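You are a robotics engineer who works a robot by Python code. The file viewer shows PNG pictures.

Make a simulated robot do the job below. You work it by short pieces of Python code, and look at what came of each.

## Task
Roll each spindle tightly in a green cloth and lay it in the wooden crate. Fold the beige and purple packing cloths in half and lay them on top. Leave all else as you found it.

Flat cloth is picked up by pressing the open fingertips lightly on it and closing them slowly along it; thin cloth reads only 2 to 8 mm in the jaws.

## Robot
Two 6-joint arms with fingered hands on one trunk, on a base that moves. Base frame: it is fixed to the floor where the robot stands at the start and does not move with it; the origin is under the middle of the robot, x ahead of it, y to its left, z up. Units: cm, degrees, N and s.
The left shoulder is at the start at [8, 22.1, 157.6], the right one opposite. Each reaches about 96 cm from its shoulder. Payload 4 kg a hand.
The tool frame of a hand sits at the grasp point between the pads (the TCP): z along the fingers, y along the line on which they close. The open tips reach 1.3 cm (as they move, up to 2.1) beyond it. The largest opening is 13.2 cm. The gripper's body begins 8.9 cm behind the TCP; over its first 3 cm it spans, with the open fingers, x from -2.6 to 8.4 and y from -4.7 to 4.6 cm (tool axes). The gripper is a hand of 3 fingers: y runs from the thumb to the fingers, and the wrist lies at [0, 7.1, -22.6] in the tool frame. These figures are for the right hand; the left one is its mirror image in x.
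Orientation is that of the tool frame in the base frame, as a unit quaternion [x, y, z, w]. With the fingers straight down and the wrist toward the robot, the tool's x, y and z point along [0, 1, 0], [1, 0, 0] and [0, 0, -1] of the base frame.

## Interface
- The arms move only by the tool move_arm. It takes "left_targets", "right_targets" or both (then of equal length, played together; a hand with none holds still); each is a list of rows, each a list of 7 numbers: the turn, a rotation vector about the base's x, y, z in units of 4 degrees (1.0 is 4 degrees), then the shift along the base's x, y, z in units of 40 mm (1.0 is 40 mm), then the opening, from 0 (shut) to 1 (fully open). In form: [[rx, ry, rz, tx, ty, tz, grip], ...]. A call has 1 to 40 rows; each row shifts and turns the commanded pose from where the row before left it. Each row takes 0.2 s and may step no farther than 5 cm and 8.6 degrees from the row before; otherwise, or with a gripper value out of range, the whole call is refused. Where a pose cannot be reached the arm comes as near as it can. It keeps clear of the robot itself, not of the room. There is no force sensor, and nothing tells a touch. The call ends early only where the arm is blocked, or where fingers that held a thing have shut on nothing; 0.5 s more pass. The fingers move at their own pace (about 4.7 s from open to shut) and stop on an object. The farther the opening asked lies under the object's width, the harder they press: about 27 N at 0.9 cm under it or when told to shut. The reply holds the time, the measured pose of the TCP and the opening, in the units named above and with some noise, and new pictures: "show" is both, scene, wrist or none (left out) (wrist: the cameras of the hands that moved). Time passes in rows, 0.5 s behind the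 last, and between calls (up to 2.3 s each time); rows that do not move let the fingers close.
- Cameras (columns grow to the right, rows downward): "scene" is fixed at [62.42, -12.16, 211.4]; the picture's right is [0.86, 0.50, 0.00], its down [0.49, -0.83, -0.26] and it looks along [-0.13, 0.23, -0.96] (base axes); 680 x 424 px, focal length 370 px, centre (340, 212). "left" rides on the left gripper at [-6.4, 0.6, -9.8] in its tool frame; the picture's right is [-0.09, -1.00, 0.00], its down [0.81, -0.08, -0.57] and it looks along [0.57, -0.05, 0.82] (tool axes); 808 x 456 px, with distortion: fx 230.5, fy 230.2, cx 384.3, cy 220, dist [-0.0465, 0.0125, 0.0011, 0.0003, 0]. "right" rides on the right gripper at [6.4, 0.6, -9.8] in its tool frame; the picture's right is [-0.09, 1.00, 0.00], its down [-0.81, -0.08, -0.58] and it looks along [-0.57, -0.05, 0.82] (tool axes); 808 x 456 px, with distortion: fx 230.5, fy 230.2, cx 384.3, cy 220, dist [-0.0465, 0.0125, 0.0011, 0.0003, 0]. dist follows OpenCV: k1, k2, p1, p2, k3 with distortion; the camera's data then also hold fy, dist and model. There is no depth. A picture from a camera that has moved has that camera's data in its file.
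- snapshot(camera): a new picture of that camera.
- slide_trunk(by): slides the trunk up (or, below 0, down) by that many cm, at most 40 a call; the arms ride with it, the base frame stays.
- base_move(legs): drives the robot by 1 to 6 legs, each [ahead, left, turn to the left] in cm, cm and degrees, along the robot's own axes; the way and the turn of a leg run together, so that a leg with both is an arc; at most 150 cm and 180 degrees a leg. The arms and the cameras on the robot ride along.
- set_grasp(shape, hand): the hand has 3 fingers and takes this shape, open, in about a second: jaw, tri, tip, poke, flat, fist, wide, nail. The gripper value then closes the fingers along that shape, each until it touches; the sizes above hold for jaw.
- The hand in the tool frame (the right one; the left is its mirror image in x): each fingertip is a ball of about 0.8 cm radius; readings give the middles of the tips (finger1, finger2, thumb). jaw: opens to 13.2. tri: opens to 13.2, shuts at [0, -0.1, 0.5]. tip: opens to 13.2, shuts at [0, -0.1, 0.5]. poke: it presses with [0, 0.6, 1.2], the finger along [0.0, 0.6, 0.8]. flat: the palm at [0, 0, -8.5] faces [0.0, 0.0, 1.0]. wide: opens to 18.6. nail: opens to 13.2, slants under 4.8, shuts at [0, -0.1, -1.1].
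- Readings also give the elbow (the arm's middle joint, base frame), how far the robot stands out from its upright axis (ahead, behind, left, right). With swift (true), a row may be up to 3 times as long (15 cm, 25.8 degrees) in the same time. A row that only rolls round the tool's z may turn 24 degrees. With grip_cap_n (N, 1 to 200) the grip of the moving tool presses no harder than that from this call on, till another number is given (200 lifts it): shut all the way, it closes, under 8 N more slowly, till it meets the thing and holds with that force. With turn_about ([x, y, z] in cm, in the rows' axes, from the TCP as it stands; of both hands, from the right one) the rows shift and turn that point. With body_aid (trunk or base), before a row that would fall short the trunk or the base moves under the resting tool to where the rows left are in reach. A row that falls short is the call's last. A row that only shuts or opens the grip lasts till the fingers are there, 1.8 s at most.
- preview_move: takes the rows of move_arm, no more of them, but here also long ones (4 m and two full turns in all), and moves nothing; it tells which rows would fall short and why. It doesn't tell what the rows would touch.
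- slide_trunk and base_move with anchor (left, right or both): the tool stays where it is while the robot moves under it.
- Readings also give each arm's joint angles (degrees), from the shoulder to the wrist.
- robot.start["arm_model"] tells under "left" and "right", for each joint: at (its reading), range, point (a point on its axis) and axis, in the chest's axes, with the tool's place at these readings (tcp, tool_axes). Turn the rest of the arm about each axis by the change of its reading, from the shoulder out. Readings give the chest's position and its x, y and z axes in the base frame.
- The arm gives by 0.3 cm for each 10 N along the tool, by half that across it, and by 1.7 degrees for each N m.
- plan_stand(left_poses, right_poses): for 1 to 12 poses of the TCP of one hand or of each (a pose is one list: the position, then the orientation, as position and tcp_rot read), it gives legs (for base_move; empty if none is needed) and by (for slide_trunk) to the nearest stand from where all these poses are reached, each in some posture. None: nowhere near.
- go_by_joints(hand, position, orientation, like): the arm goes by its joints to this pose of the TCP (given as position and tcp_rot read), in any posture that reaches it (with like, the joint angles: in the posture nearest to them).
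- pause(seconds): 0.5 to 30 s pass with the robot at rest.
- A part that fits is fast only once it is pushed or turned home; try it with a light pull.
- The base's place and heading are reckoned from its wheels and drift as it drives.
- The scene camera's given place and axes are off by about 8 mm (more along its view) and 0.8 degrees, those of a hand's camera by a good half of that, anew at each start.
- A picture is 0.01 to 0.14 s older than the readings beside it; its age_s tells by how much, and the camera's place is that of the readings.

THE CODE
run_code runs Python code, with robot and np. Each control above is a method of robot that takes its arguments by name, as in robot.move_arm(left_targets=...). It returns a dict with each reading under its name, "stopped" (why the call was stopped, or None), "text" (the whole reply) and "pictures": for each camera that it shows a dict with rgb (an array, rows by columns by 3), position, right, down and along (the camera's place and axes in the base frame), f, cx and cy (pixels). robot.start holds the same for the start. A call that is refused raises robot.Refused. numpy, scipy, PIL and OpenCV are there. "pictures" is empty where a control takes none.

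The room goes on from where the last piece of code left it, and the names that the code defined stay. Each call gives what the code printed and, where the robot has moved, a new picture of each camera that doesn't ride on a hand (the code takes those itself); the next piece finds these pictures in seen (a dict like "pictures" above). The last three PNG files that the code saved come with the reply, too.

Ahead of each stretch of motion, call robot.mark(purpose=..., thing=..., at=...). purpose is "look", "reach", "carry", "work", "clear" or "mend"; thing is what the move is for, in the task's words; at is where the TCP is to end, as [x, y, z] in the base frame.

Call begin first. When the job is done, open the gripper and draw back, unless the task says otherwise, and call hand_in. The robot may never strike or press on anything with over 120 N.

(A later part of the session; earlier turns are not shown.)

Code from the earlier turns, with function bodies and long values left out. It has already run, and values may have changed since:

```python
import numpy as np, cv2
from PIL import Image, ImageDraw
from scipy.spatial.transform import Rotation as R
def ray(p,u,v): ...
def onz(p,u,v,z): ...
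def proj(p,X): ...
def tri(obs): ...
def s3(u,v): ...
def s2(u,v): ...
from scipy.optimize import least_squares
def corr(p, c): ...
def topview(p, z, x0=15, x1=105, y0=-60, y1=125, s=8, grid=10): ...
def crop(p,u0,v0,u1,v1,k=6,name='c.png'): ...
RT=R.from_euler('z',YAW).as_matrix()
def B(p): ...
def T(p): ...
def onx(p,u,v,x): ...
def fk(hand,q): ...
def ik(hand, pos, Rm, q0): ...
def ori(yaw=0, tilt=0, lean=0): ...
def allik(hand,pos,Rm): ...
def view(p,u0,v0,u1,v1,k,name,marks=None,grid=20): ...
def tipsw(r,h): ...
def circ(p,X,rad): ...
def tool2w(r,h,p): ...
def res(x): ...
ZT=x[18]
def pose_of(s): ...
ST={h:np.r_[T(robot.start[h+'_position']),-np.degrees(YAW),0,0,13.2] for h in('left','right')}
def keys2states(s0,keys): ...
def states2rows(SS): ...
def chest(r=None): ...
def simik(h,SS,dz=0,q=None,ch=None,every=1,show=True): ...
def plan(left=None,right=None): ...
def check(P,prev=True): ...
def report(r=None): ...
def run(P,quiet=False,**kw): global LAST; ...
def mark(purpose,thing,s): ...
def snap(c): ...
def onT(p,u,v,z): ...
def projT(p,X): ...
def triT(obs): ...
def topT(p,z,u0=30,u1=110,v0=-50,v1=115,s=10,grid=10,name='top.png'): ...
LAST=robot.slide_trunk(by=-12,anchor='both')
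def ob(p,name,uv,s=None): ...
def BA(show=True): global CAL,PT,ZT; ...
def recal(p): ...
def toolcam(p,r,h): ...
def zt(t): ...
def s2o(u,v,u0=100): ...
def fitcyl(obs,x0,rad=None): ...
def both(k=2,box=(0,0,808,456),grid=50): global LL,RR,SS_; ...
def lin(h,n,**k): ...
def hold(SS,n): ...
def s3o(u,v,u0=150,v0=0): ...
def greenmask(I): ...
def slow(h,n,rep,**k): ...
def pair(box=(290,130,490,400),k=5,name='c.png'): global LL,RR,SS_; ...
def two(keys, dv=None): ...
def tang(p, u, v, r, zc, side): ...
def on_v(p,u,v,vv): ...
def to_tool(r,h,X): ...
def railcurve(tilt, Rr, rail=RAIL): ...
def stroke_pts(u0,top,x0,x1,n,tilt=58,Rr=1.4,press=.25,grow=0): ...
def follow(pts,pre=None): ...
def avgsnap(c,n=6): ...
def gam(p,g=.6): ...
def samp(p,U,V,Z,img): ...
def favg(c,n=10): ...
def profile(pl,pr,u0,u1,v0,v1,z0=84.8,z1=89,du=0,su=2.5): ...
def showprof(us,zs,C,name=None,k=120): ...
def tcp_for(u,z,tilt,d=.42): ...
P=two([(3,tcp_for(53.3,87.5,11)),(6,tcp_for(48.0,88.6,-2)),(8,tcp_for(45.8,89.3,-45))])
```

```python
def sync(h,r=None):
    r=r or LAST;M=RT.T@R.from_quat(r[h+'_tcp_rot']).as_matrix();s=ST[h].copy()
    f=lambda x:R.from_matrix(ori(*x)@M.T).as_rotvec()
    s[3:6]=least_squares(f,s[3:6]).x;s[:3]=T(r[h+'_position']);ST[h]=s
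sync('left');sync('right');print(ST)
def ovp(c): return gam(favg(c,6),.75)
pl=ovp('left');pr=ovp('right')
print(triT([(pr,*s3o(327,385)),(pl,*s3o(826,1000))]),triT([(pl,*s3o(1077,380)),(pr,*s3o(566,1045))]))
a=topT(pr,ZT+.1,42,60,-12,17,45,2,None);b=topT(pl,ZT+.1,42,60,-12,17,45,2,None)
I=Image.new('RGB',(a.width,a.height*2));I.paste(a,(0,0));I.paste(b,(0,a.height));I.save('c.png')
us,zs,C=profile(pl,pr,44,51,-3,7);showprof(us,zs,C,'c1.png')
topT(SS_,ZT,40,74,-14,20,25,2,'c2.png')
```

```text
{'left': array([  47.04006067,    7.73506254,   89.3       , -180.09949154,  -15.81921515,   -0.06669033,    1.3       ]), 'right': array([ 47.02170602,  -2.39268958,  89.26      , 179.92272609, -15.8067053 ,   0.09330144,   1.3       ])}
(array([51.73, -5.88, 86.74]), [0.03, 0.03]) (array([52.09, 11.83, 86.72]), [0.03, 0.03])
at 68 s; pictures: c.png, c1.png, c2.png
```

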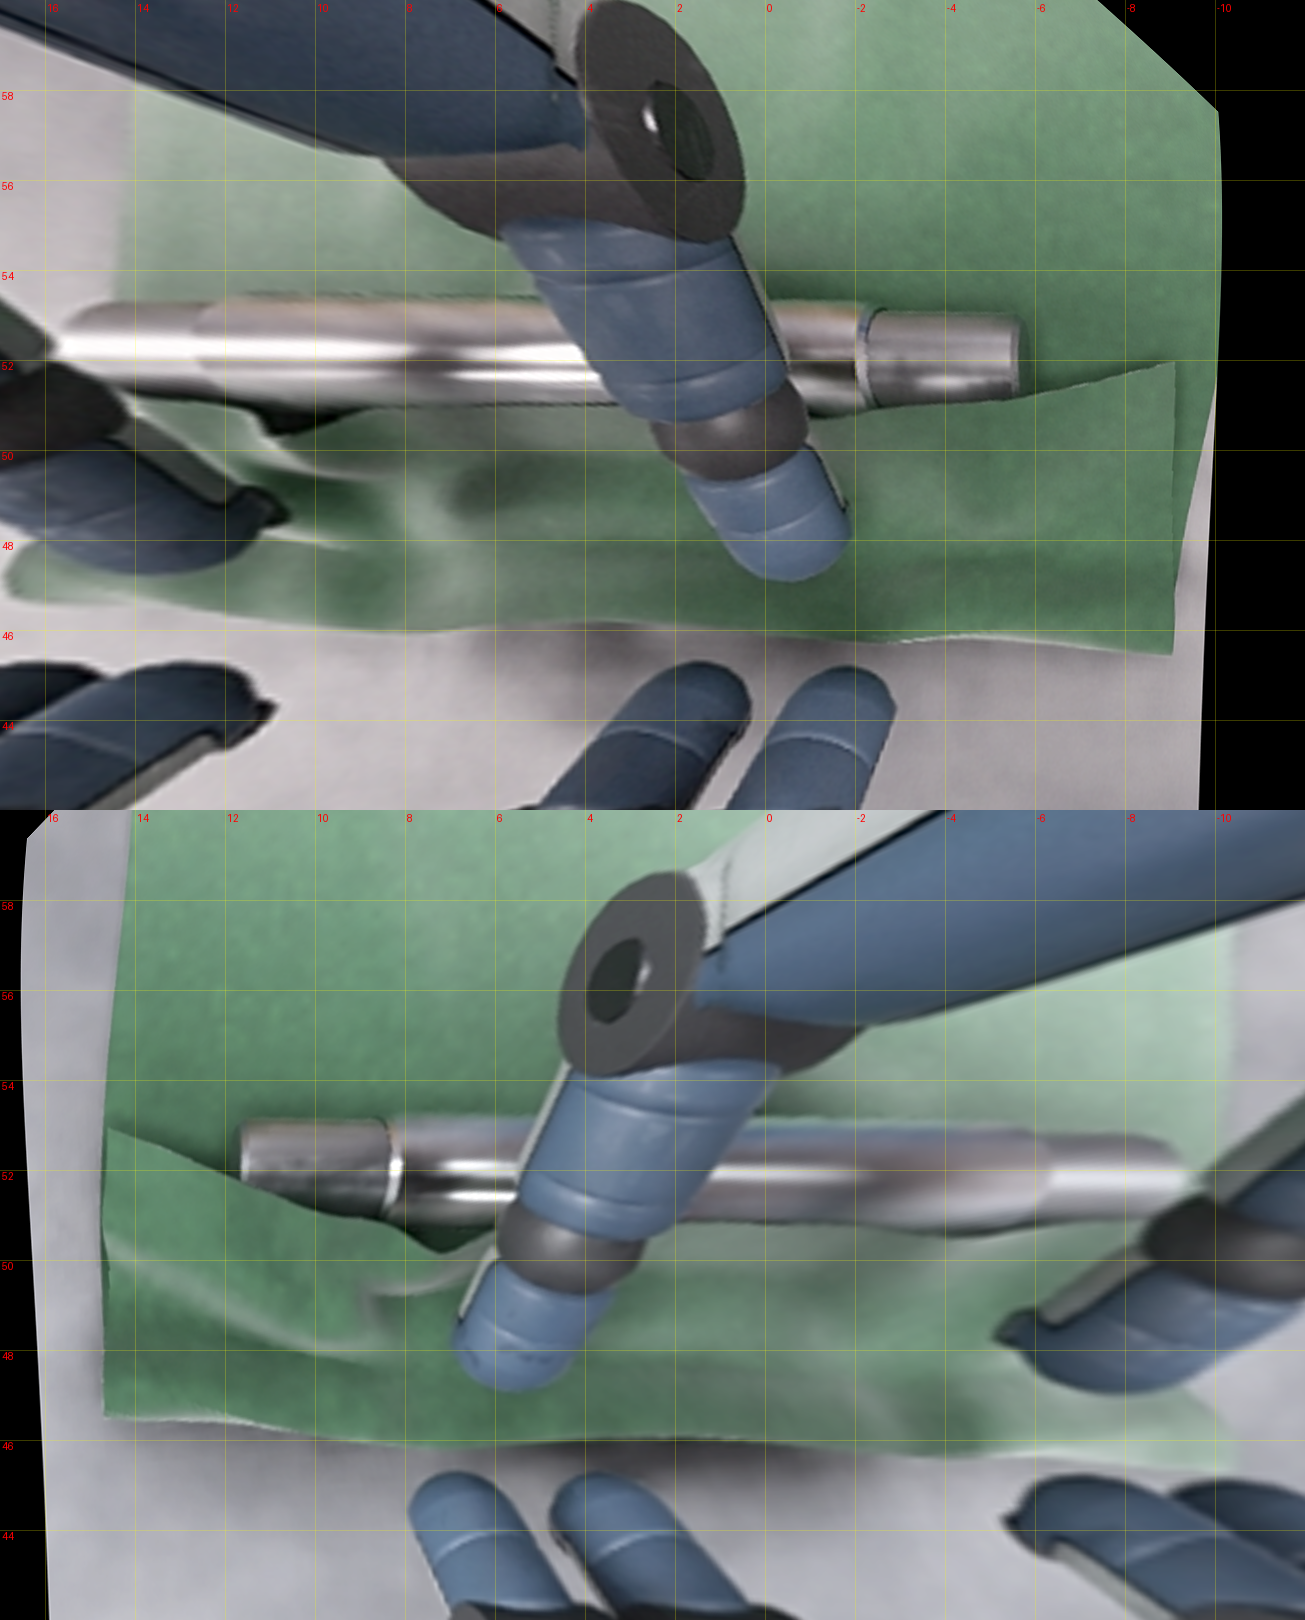

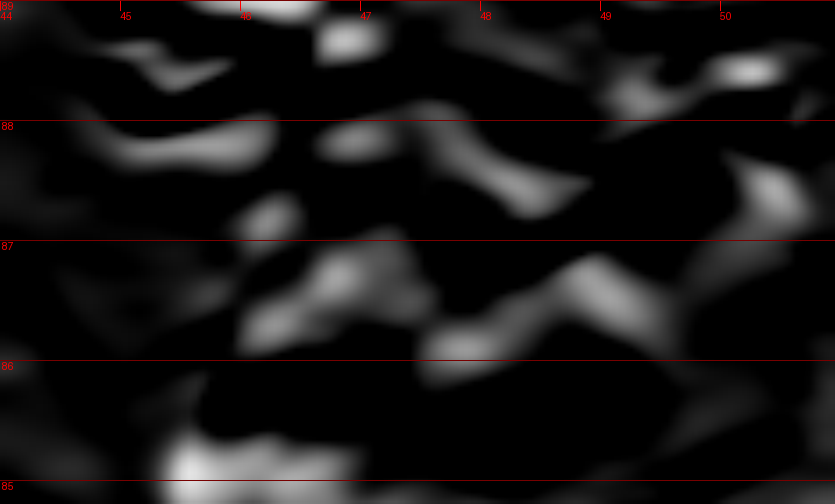

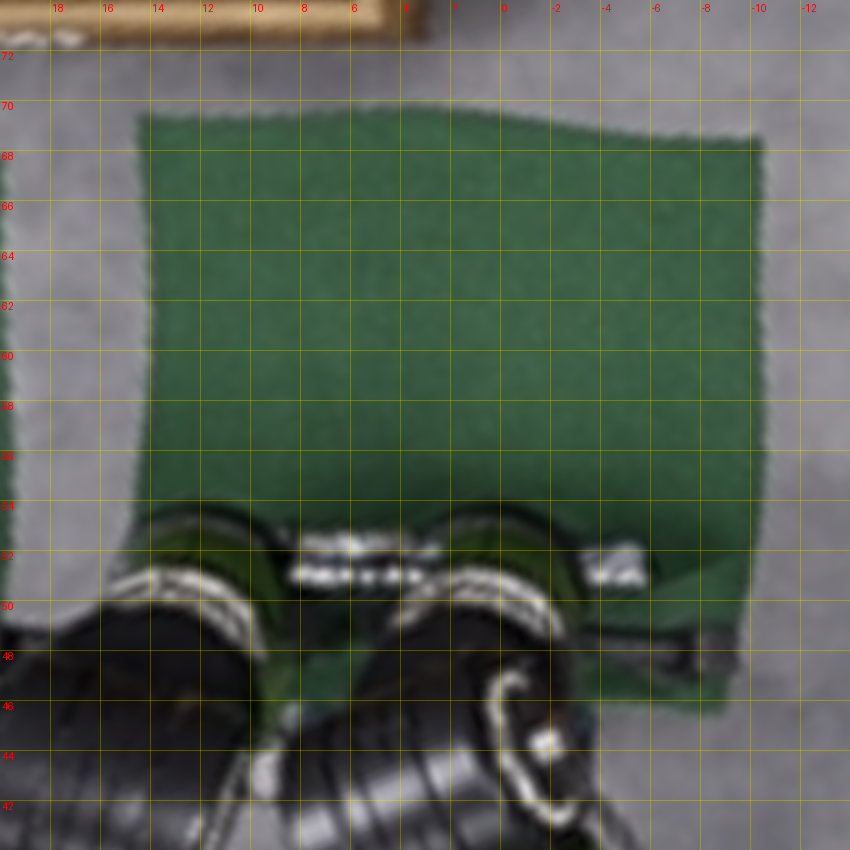

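```python
def tcp_from(y,zz,u,z,tilt):
    t=np.radians(tilt);return dict(u=u-(-y*np.cos(t)+zz*np.sin(t)),z=z-(-y*np.sin(t)-zz*np.cos(t)),tilt=tilt)
VC=2.9
F=lambda u,z,t=25,y=3.3:tcp_from(y,.5,u,z,t)
P=two([(8,dict(**F(49.2,88.8,22),g=5,dv=5.3)),(3,F(49.6,87.2)),(4,F(49.2,86.05))])
for h,sg in(('left',-1),('right',1)):
    P[h][:,3]=np.linspace(ST[h][3],180*sg,len(P[h]));P[h][:,5]=np.linspace(ST[h][5],0,len(P[h]))
assert check(P,prev=False)
mark('mend','green cloth',[44,-2.4,87.9])
r=run(P,grip_cap_n=200)
pair((240,20,540,400),3)
```

```text
left 15 rows, max turn 6.7, max shift 0.9
left ik err max 0.00 at 1 min [ -18.  -15.  105.  -43.  -82. -160.] max [ -11.   -1.  112.   -8.  -36. -131.] step [1. 3. 2. 5. 7. 4.] end [ -18.  -15.  106.  -43.  -36. -131.]
right 15 rows, max turn 6.7, max shift 1.0
right ik err max 0.00 at 1 min [ -42.   -0.   87.  -48.  -79. -154.] max [ -35.   14.   96.  -10.  -41. -125.] step [1. 2. 2. 6. 6. 4.] end [ -42.   -0.   91.  -48.  -41. -125.]
left cmd [  52.11    8.23   87.8  -180.     25.      0.      5.  ] off [ 0.06 -0.01  0.  ] [-0.1  0.1  0.1] w 4.95 tips [[-1.2, 3.3, 0.44], [1.25, 3.38, 0.5], [0.03, -3.37, 0.39]] q [-17.7, -15.7, 106.7, -42.9, -36.6, -131.3]
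right cmd [ 52.22  -2.34  87.7  180.    25.     0.     5.  ] off [0.02 0.01 0.05] [-0.   0.2 -0.1] w 4.91 tips [[1.15, 3.16, 0.49], [-1.25, 3.16, 0.47], [-0.01, -3.38, 0.31]] q [-42.0, -0.3, 91.9, -48.1, -41.9, -124.8]
t 71.4 chest [0.16, 0.05, 145.64] base [0.04, -0.04, -0.0]
at 71 s; pictures: scene, c.png
```

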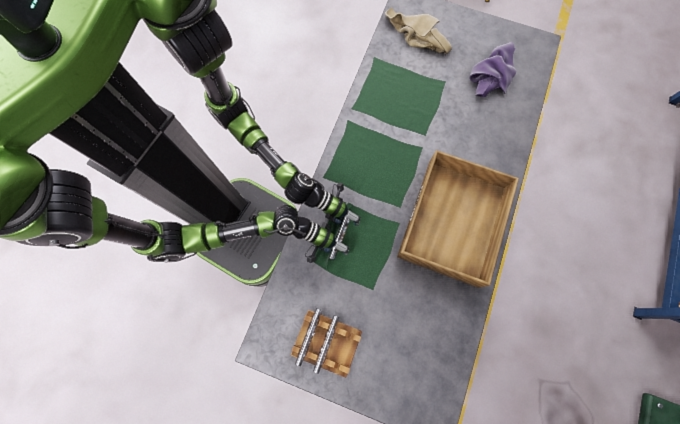

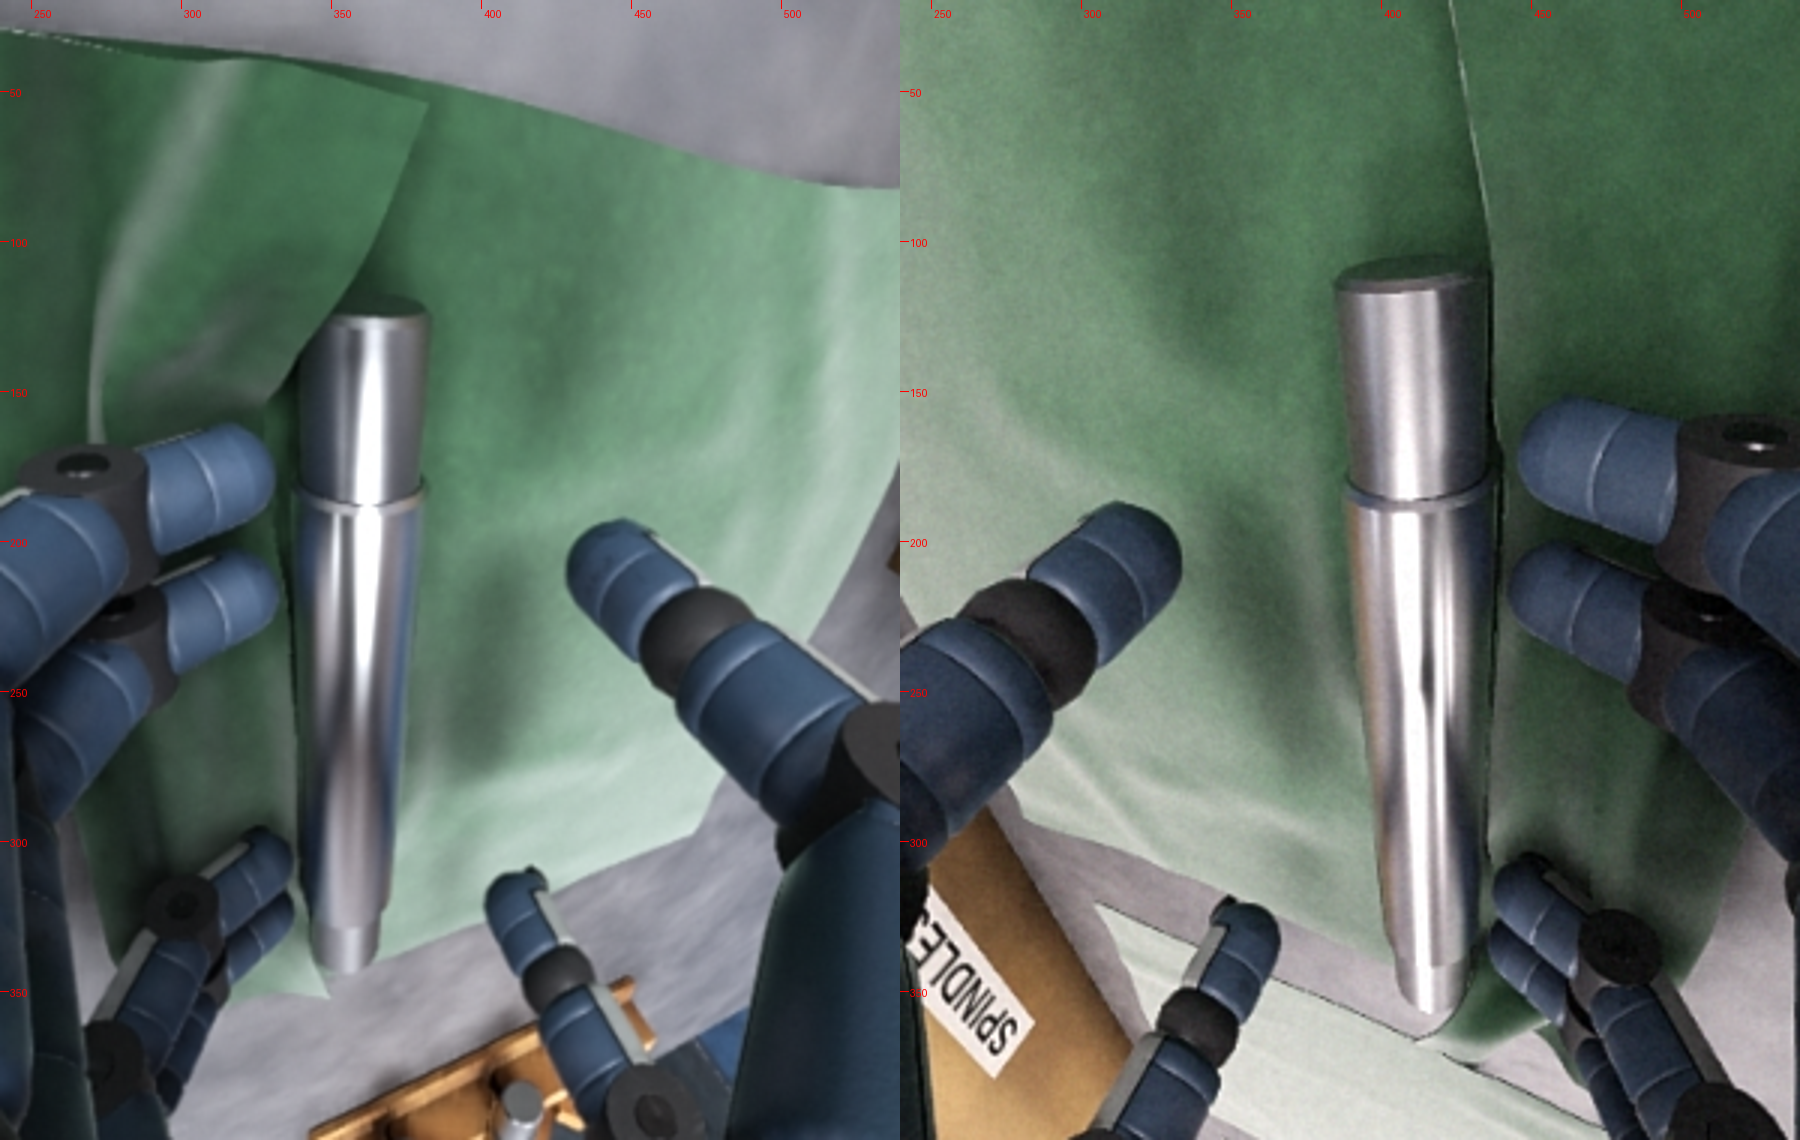

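```python
OFF={'left':np.array([.03,0,0.]),'right':np.array([0.,0,0.])}
P=plan(left=[(10,dict(u=52.11-9.0,z=87.8))],right=[(10,dict(u=52.22-9.1,z=87.75))])
r=run(P)
both(2)
```

```text
left cmd [  43.11    8.23   87.8  -180.     25.      0.      5.  ] off [-0.04  0.01 -0.02] [-0.1  0.1  0.1] w 4.95 tips [[-1.2, 3.3, 0.44], [1.25, 3.38, 0.5], [0.03, -3.37, 0.39]] q [-29.3, -27.5, 114.9, -55.1, -43.2, -115.2]
right cmd [ 43.12  -2.34  87.75 180.    25.     0.     5.  ] off [ 0.01 -0.    0.05] [-0.   0.2 -0.1] w 4.95 tips [[1.11, 3.26, 0.49], [-1.2, 3.24, 0.53], [-0.01, -3.38, 0.31]] q [-51.3, -11.3, 102.9, -54.1, -49.1, -116.6]
t 73.9 chest [0.11, 0.06, 145.64] base [0.04, -0.04, -0.0]
at 74 s; pictures: scene, r.png, l.png
```

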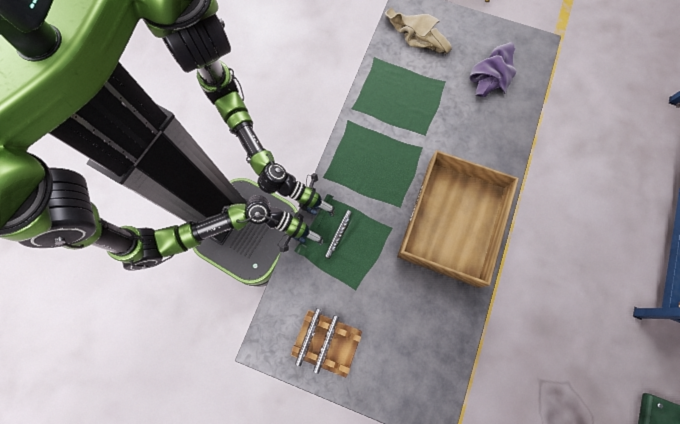

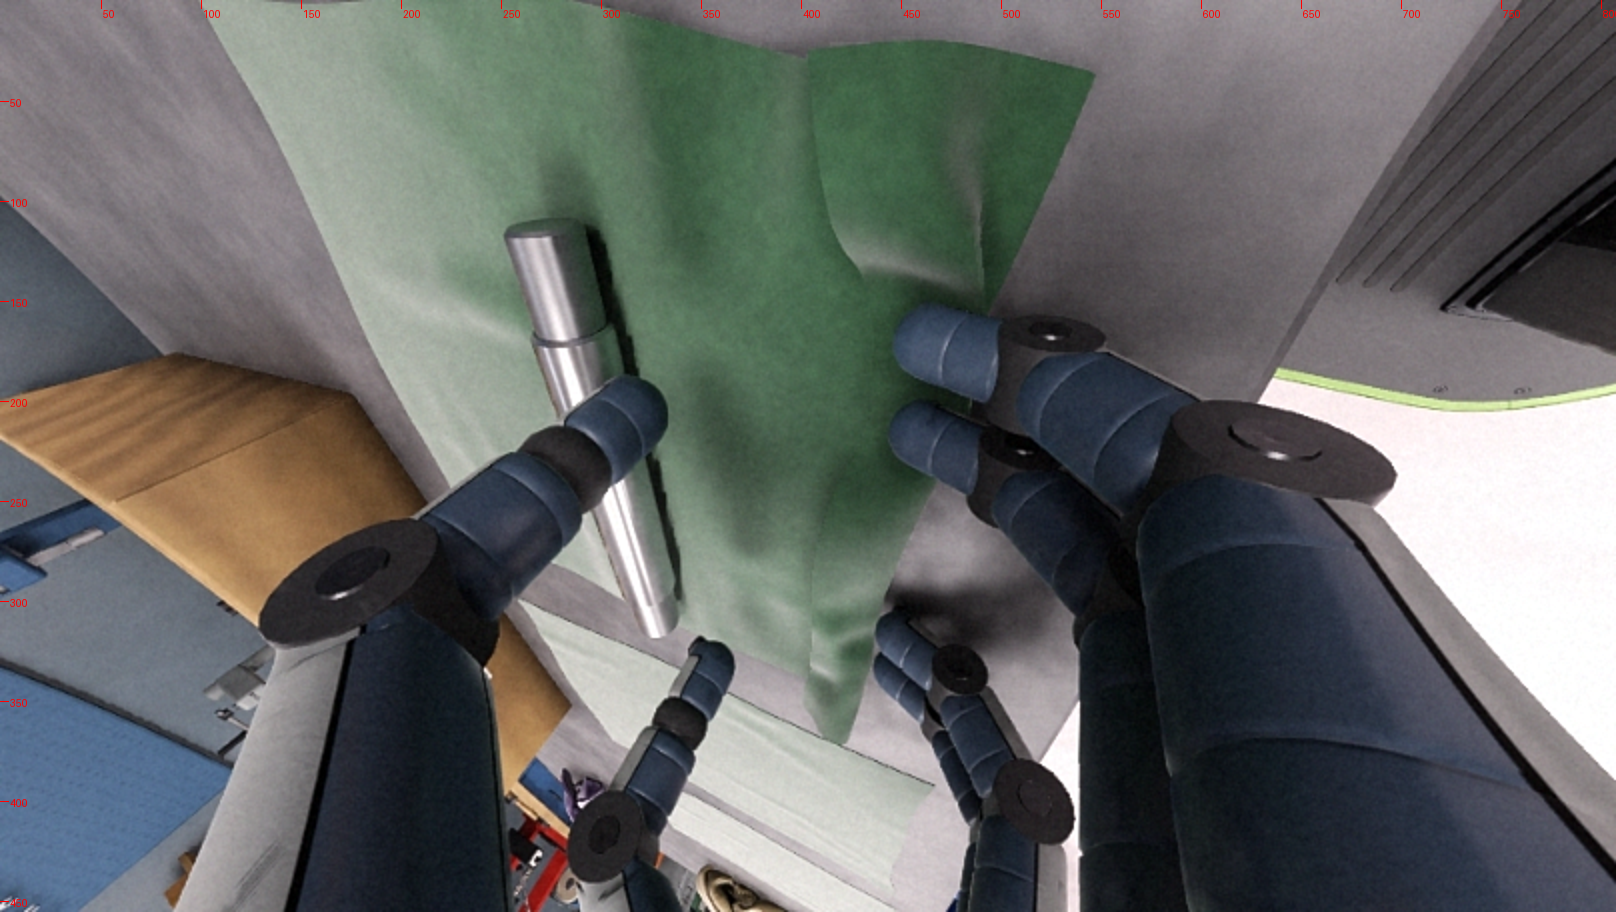

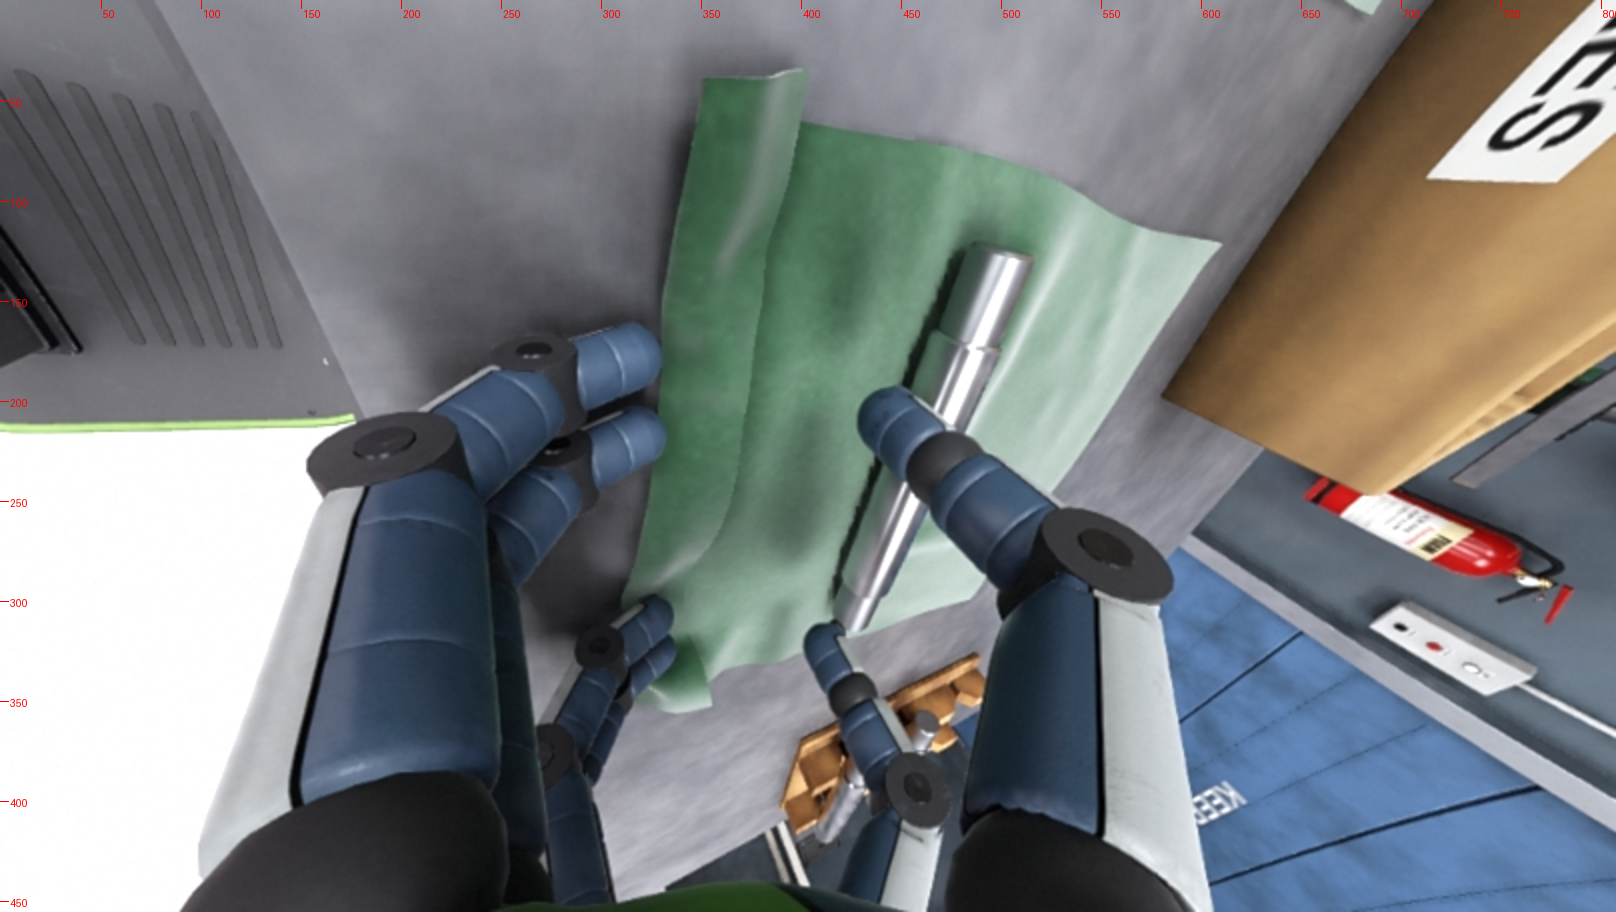

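```python
pl=ovp('left');pr=ovp('right')
print(triT([(pr,*s2(545,229)),(pl,*s2(852,620))]),triT([(pl,*s2(1003,252)),(pr,*s2(660,626))]))
a=topT(pr,ZT+.1,34,58,-14,19,40,2,None);b=topT(pl,ZT+.1,34,58,-14,19,40,2,None)
I=Image.new('RGB',(a.width,a.height*2));I.paste(a,(0,0));I.paste(b,(0,a.height));I.save('c.png')
topT(ovp('scene'),ZT,32,74,-16,22,25,2,'c2.png')
```

```text
(array([50.03, -5.89, 86.59]), [0.07, 0.07]) (array([51.2 , 11.79, 86.6 ]), [0.02, 0.02])
at 74 s; pictures: c.png, c2.png
```

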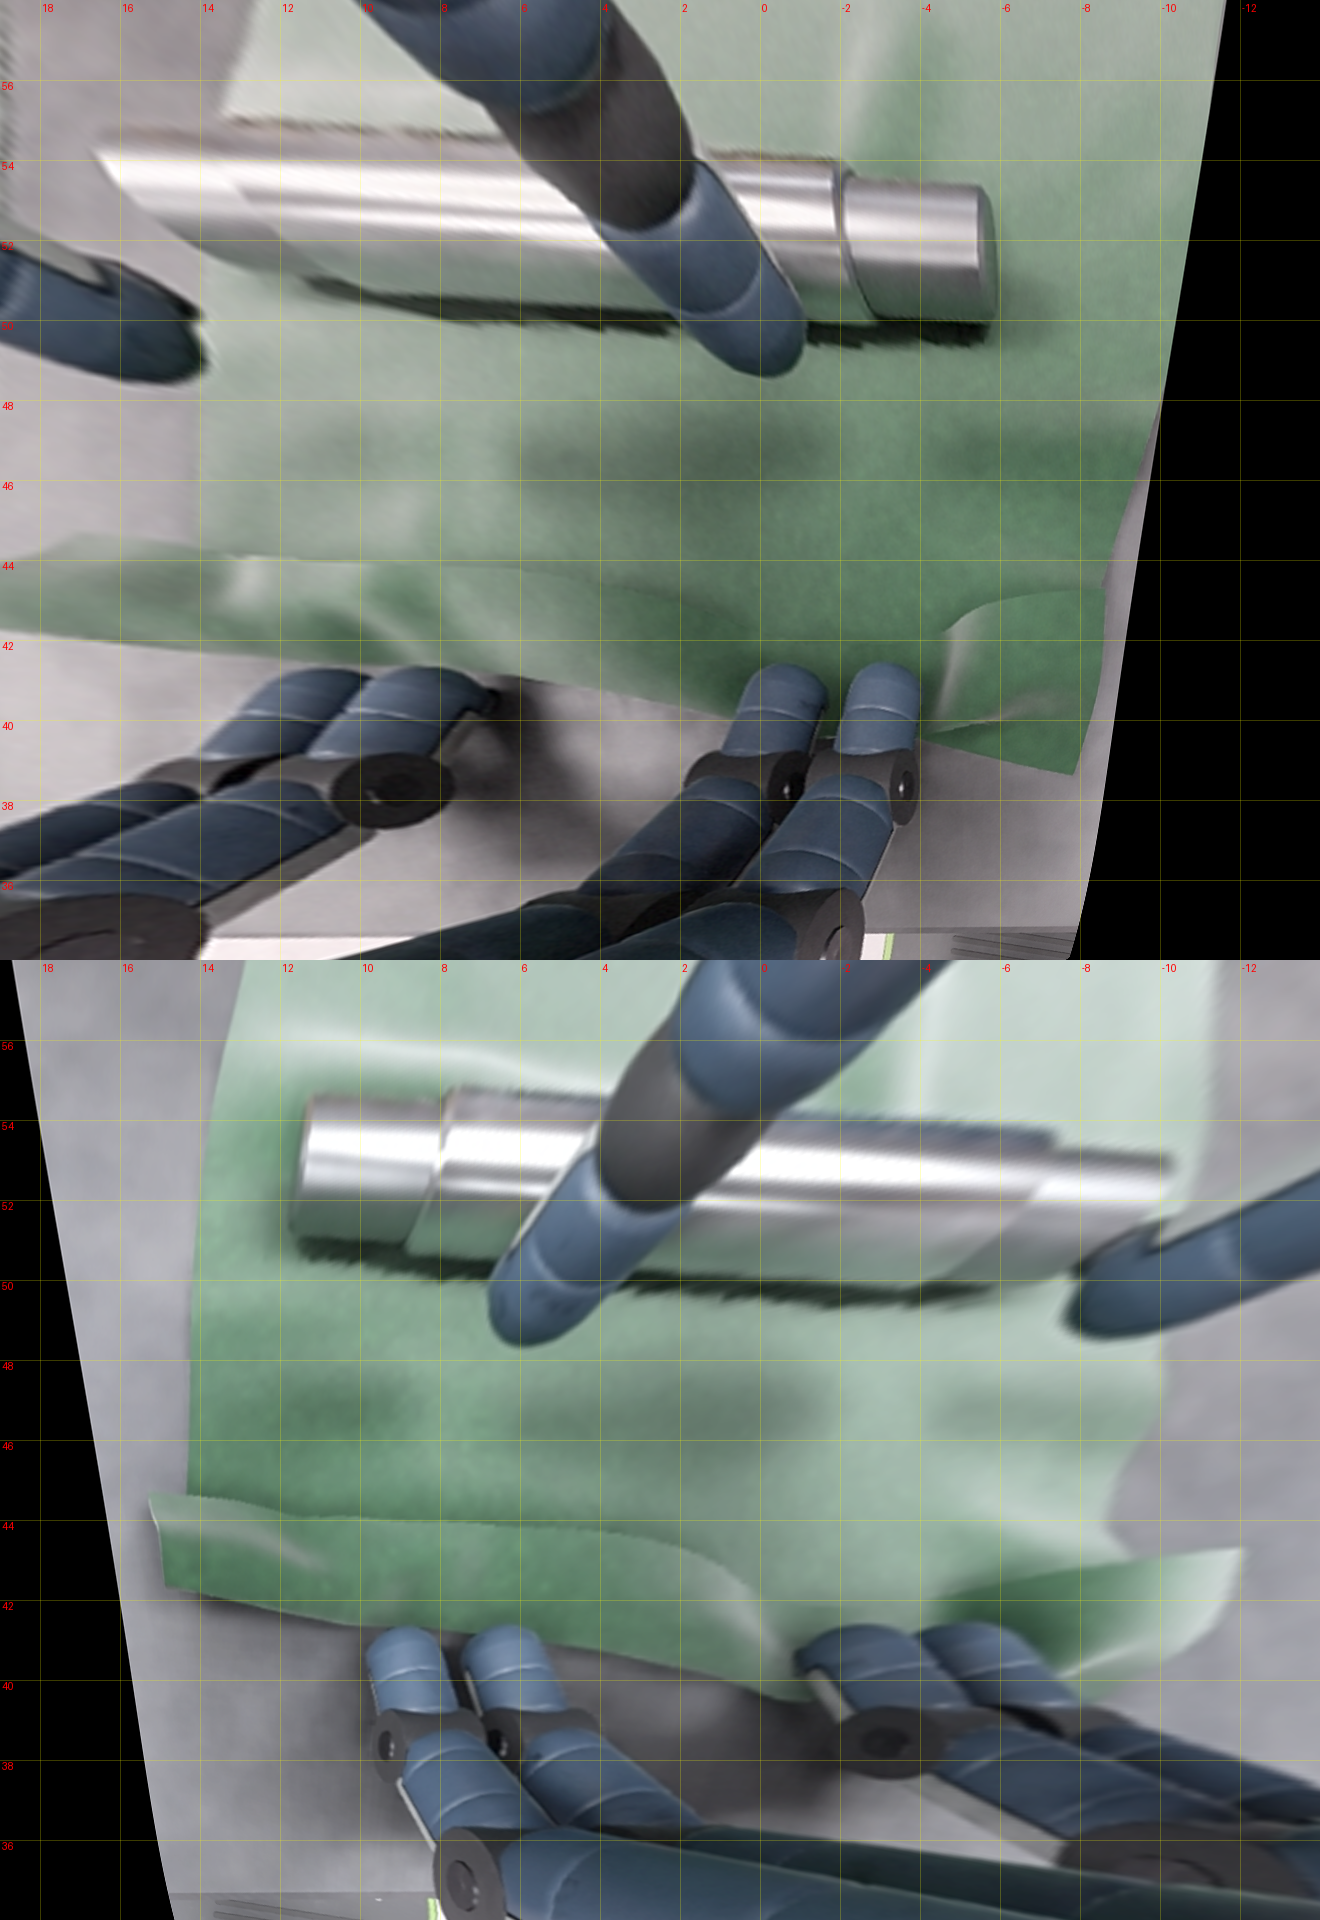

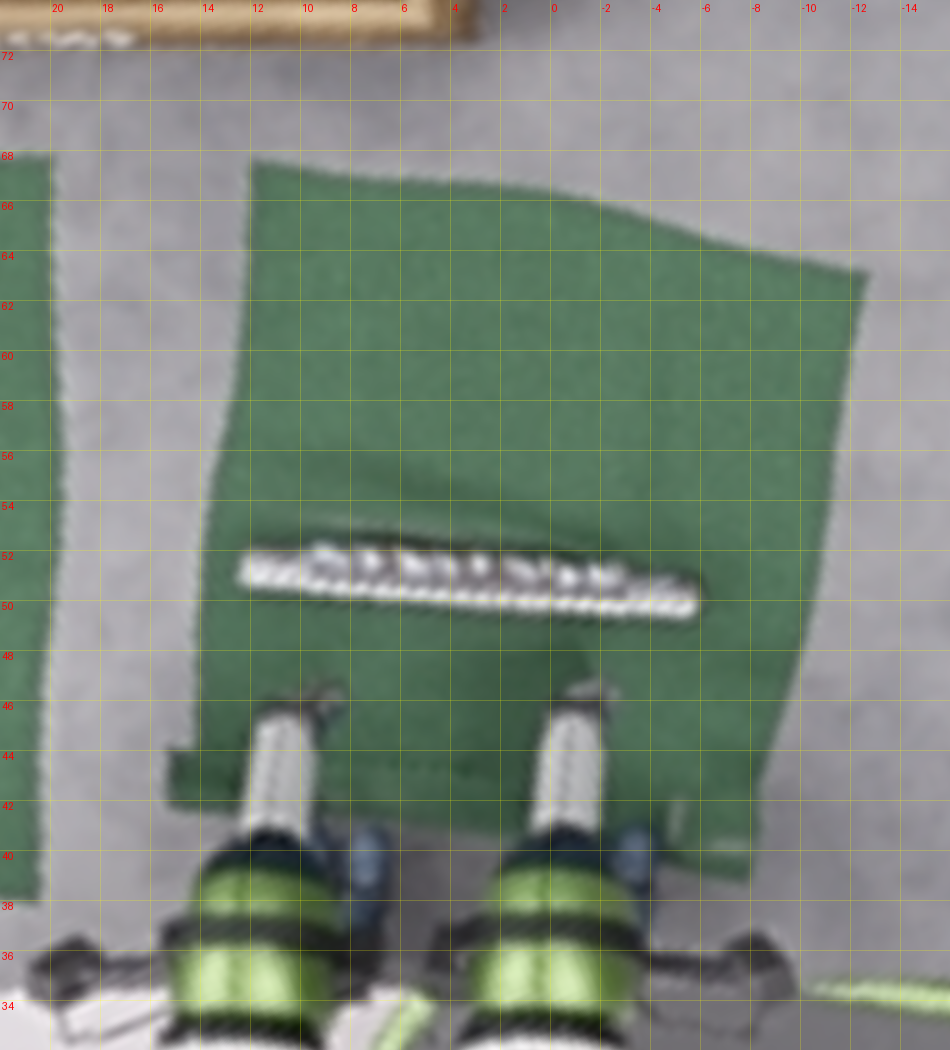

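```python
P=plan(left=[(2,dict(u=42.9,z=88.7,tilt=21)),(5,dict(u=42.8,v=9.0,z=88.9,tilt=-1.5,g=4.2))],right=[(2,dict(u=43.0,z=88.8,tilt=21)),(5,dict(u=41.4,v=-2.6,z=88.9,tilt=-1.5,g=4.2))])
assert check(P,prev=False)
mark('reach','green cloth',[41.4,-2.6,86.5])
r=run(P)
both(3,(150,0,650,400))
```

```text
left 7 rows, max turn 6.0, max shift 0.5
left ik err max 0.00 at 5 min [ -29.  -27.  114.  -55.  -67. -153.] max [ -16.  -16.  118.  -16.  -43. -116.] step [3. 3. 2. 9. 6. 9.] end [ -16.  -16.  117.  -16.  -67. -153.]
right 7 rows, max turn 6.0, max shift 0.5
right ik err max 0.00 at 5 min [ -51.  -11.  102.  -54.  -70. -145.] max [ -42.   -2.  106.  -21.  -49. -117.] step [2. 2. 1. 7. 5. 6.] end [ -42.   -2.  104.  -21.  -70. -145.]
left cmd [  42.8    9.    88.9 -180.    -1.5    0.     4.2] off [-0.    0.02 -0.02] [-0.1  0.2 -0.1] w 4.1 tips [[-1.21, 2.85, 0.58], [1.2, 2.93, 0.63], [-0.05, -2.98, 0.4]] q [-16.0, -16.2, 117.7, -16.4, -66.7, -153.4]
right cmd [ 41.4  -2.6  88.9 180.   -1.5   0.    4.2] off [-0.   -0.09  0.03] [-0.   0.1 -0.3] w 4.13 tips [[1.14, 2.88, 0.55], [-1.22, 2.94, 0.59], [-0.04, -2.93, 0.38]] q [-42.8, -2.3, 104.8, -21.8, -70.5, -144.5]
t 75.9 chest [0.18, 0.05, 145.64] base [0.04, -0.04, -0.0]
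at 76 s; pictures: scene, r.png, l.png
```

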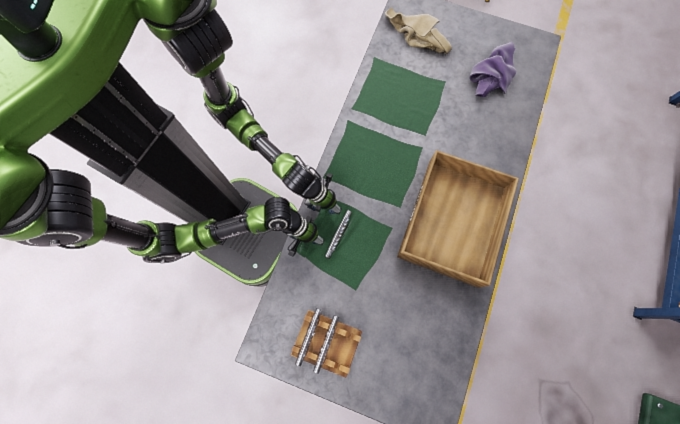

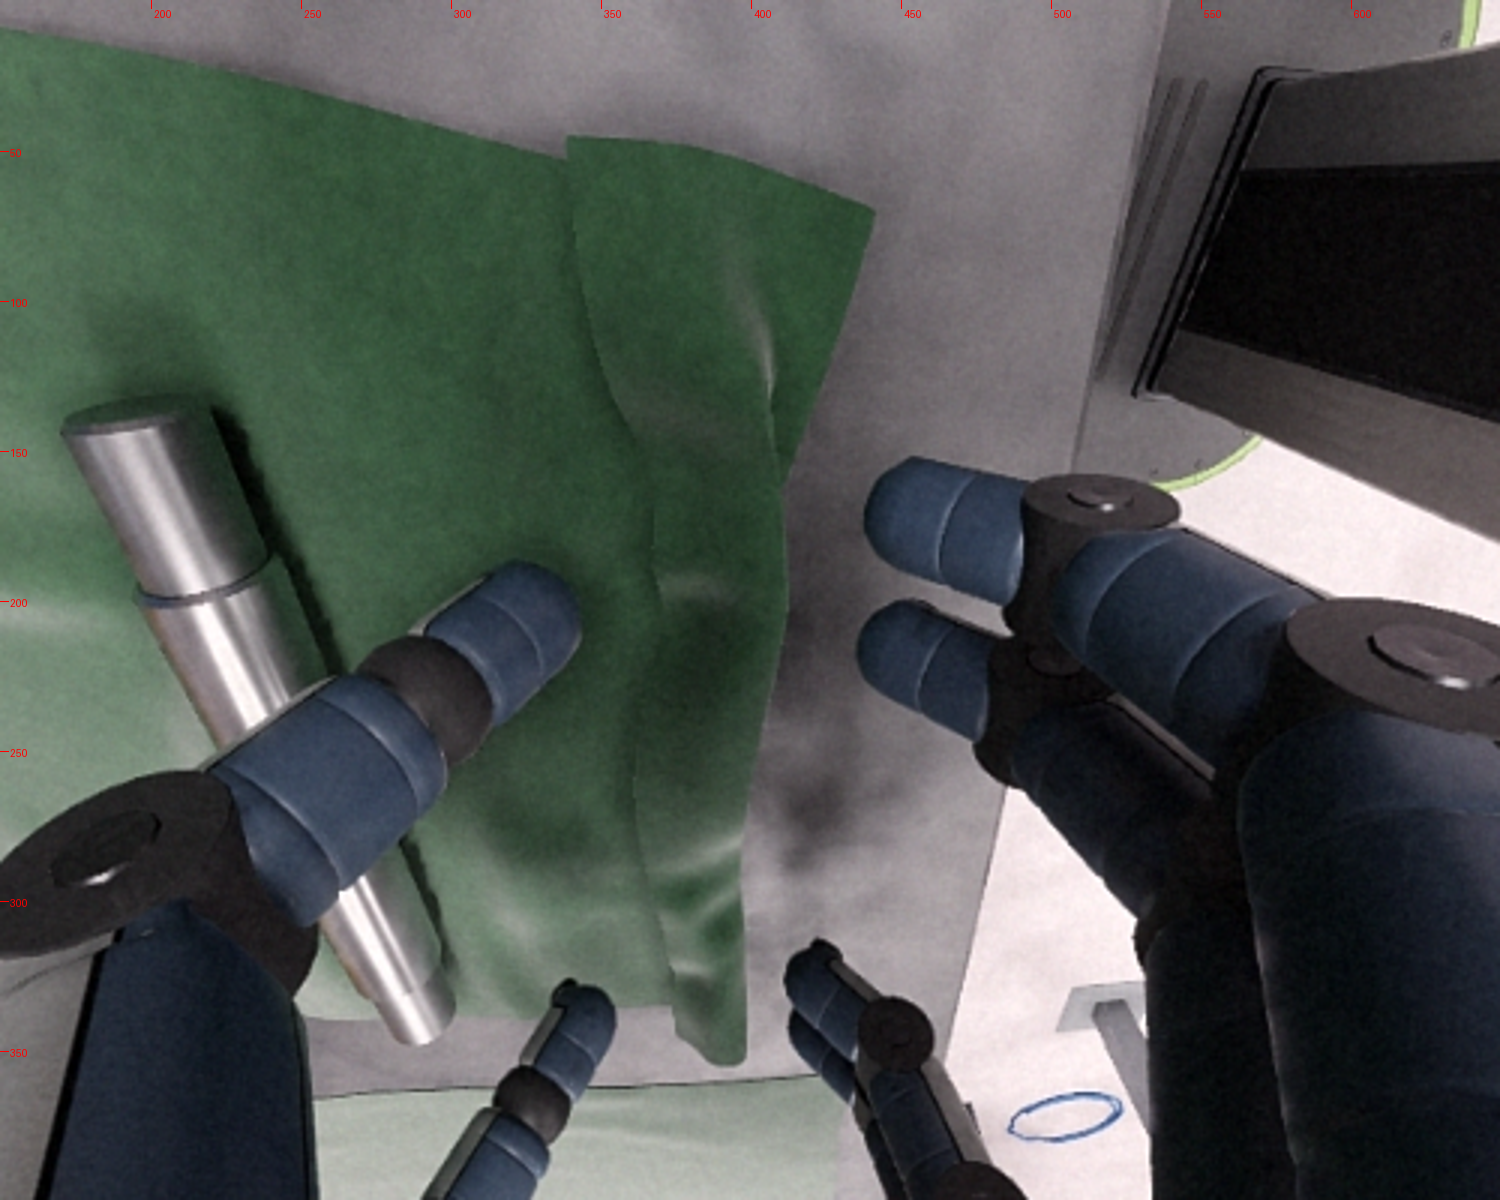

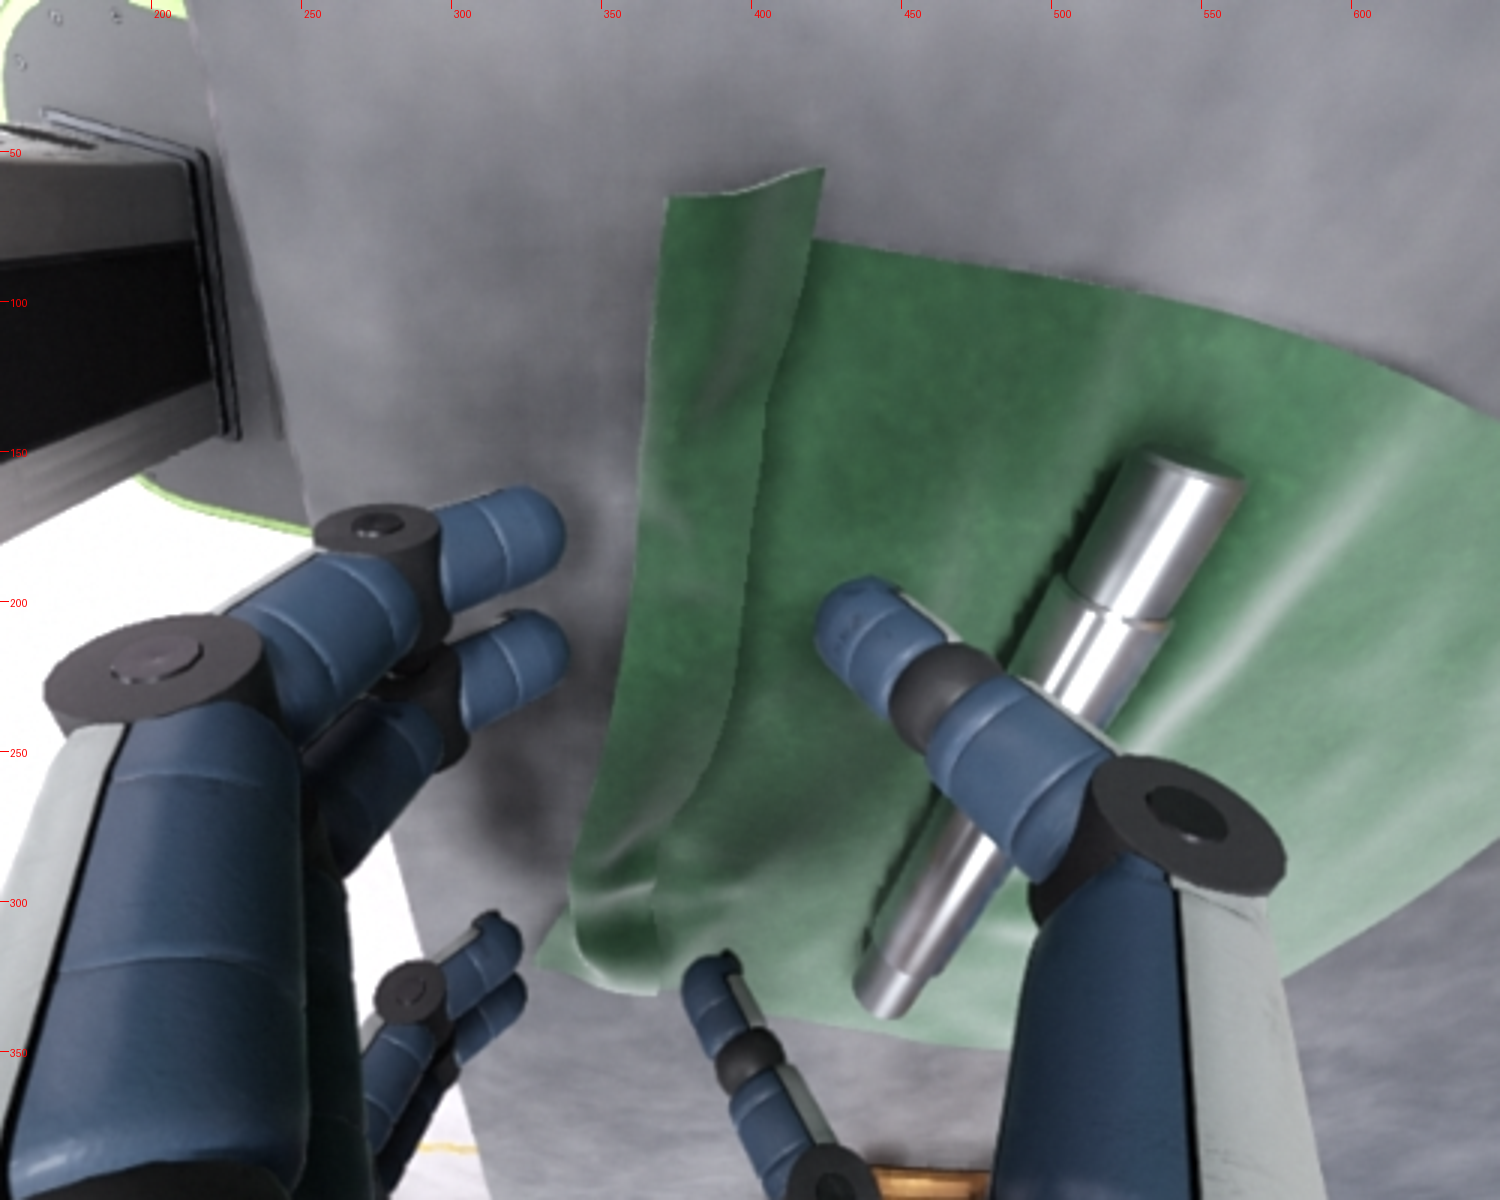

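```python
pl=favg('left');pr=favg('right')
for a,b in[((825,168),(678,1035)),((668,198),(742,1062)),((657,995),(568,135)),((535,962),(875,210)),((815,240),(675,1003))]:
    print(triT([(pl,*s3o(*a)),(pr,*s3o(*b))]))
def curve_tri(pa,ca,pb,cb,z0=84.8,z1=90):
    # for points of curve ca in picture a, find the height whose projection lies on curve cb in picture b
    cb=np.array(cb,float);t=np.linspace(0,len(cb)-1,600);cbi=np.stack([np.interp(t,np.arange(len(cb)),cb[:,i]) for i in(0,1)],1);out=[]
    for u,v in ca:
        X=np.array([onT(pa,u,v,z) for z in np.arange(z0,z1,.05)]);d=np.linalg.norm(projT(pb,X)[:,None]-cbi[None],axis=2).min(1);i=d.argmin();out.append([*X[i],d[i]])
    return np.array(out).round(2)
view(gam(pl,.8),320,40,440,350,5,'c.png',grid=20);view(gam(pr,.6),320,30,460,370,5,'c1.png',grid=20)
```

```text
(array([44.25, 15.39, 85.71]), [0.0, 0.0])
(array([42.07, 14.79, 87.03]), [0.09, 0.09])
(array([43.02, -8.68, 85.52]), [0.02, 0.02])
(array([38.73, -7.39, 85.39]), [0.0, 0.0])
(array([44.29, 14.4 , 85.13]), [0.05, 0.05])
at 76 s; pictures: c.png, c1.png
```

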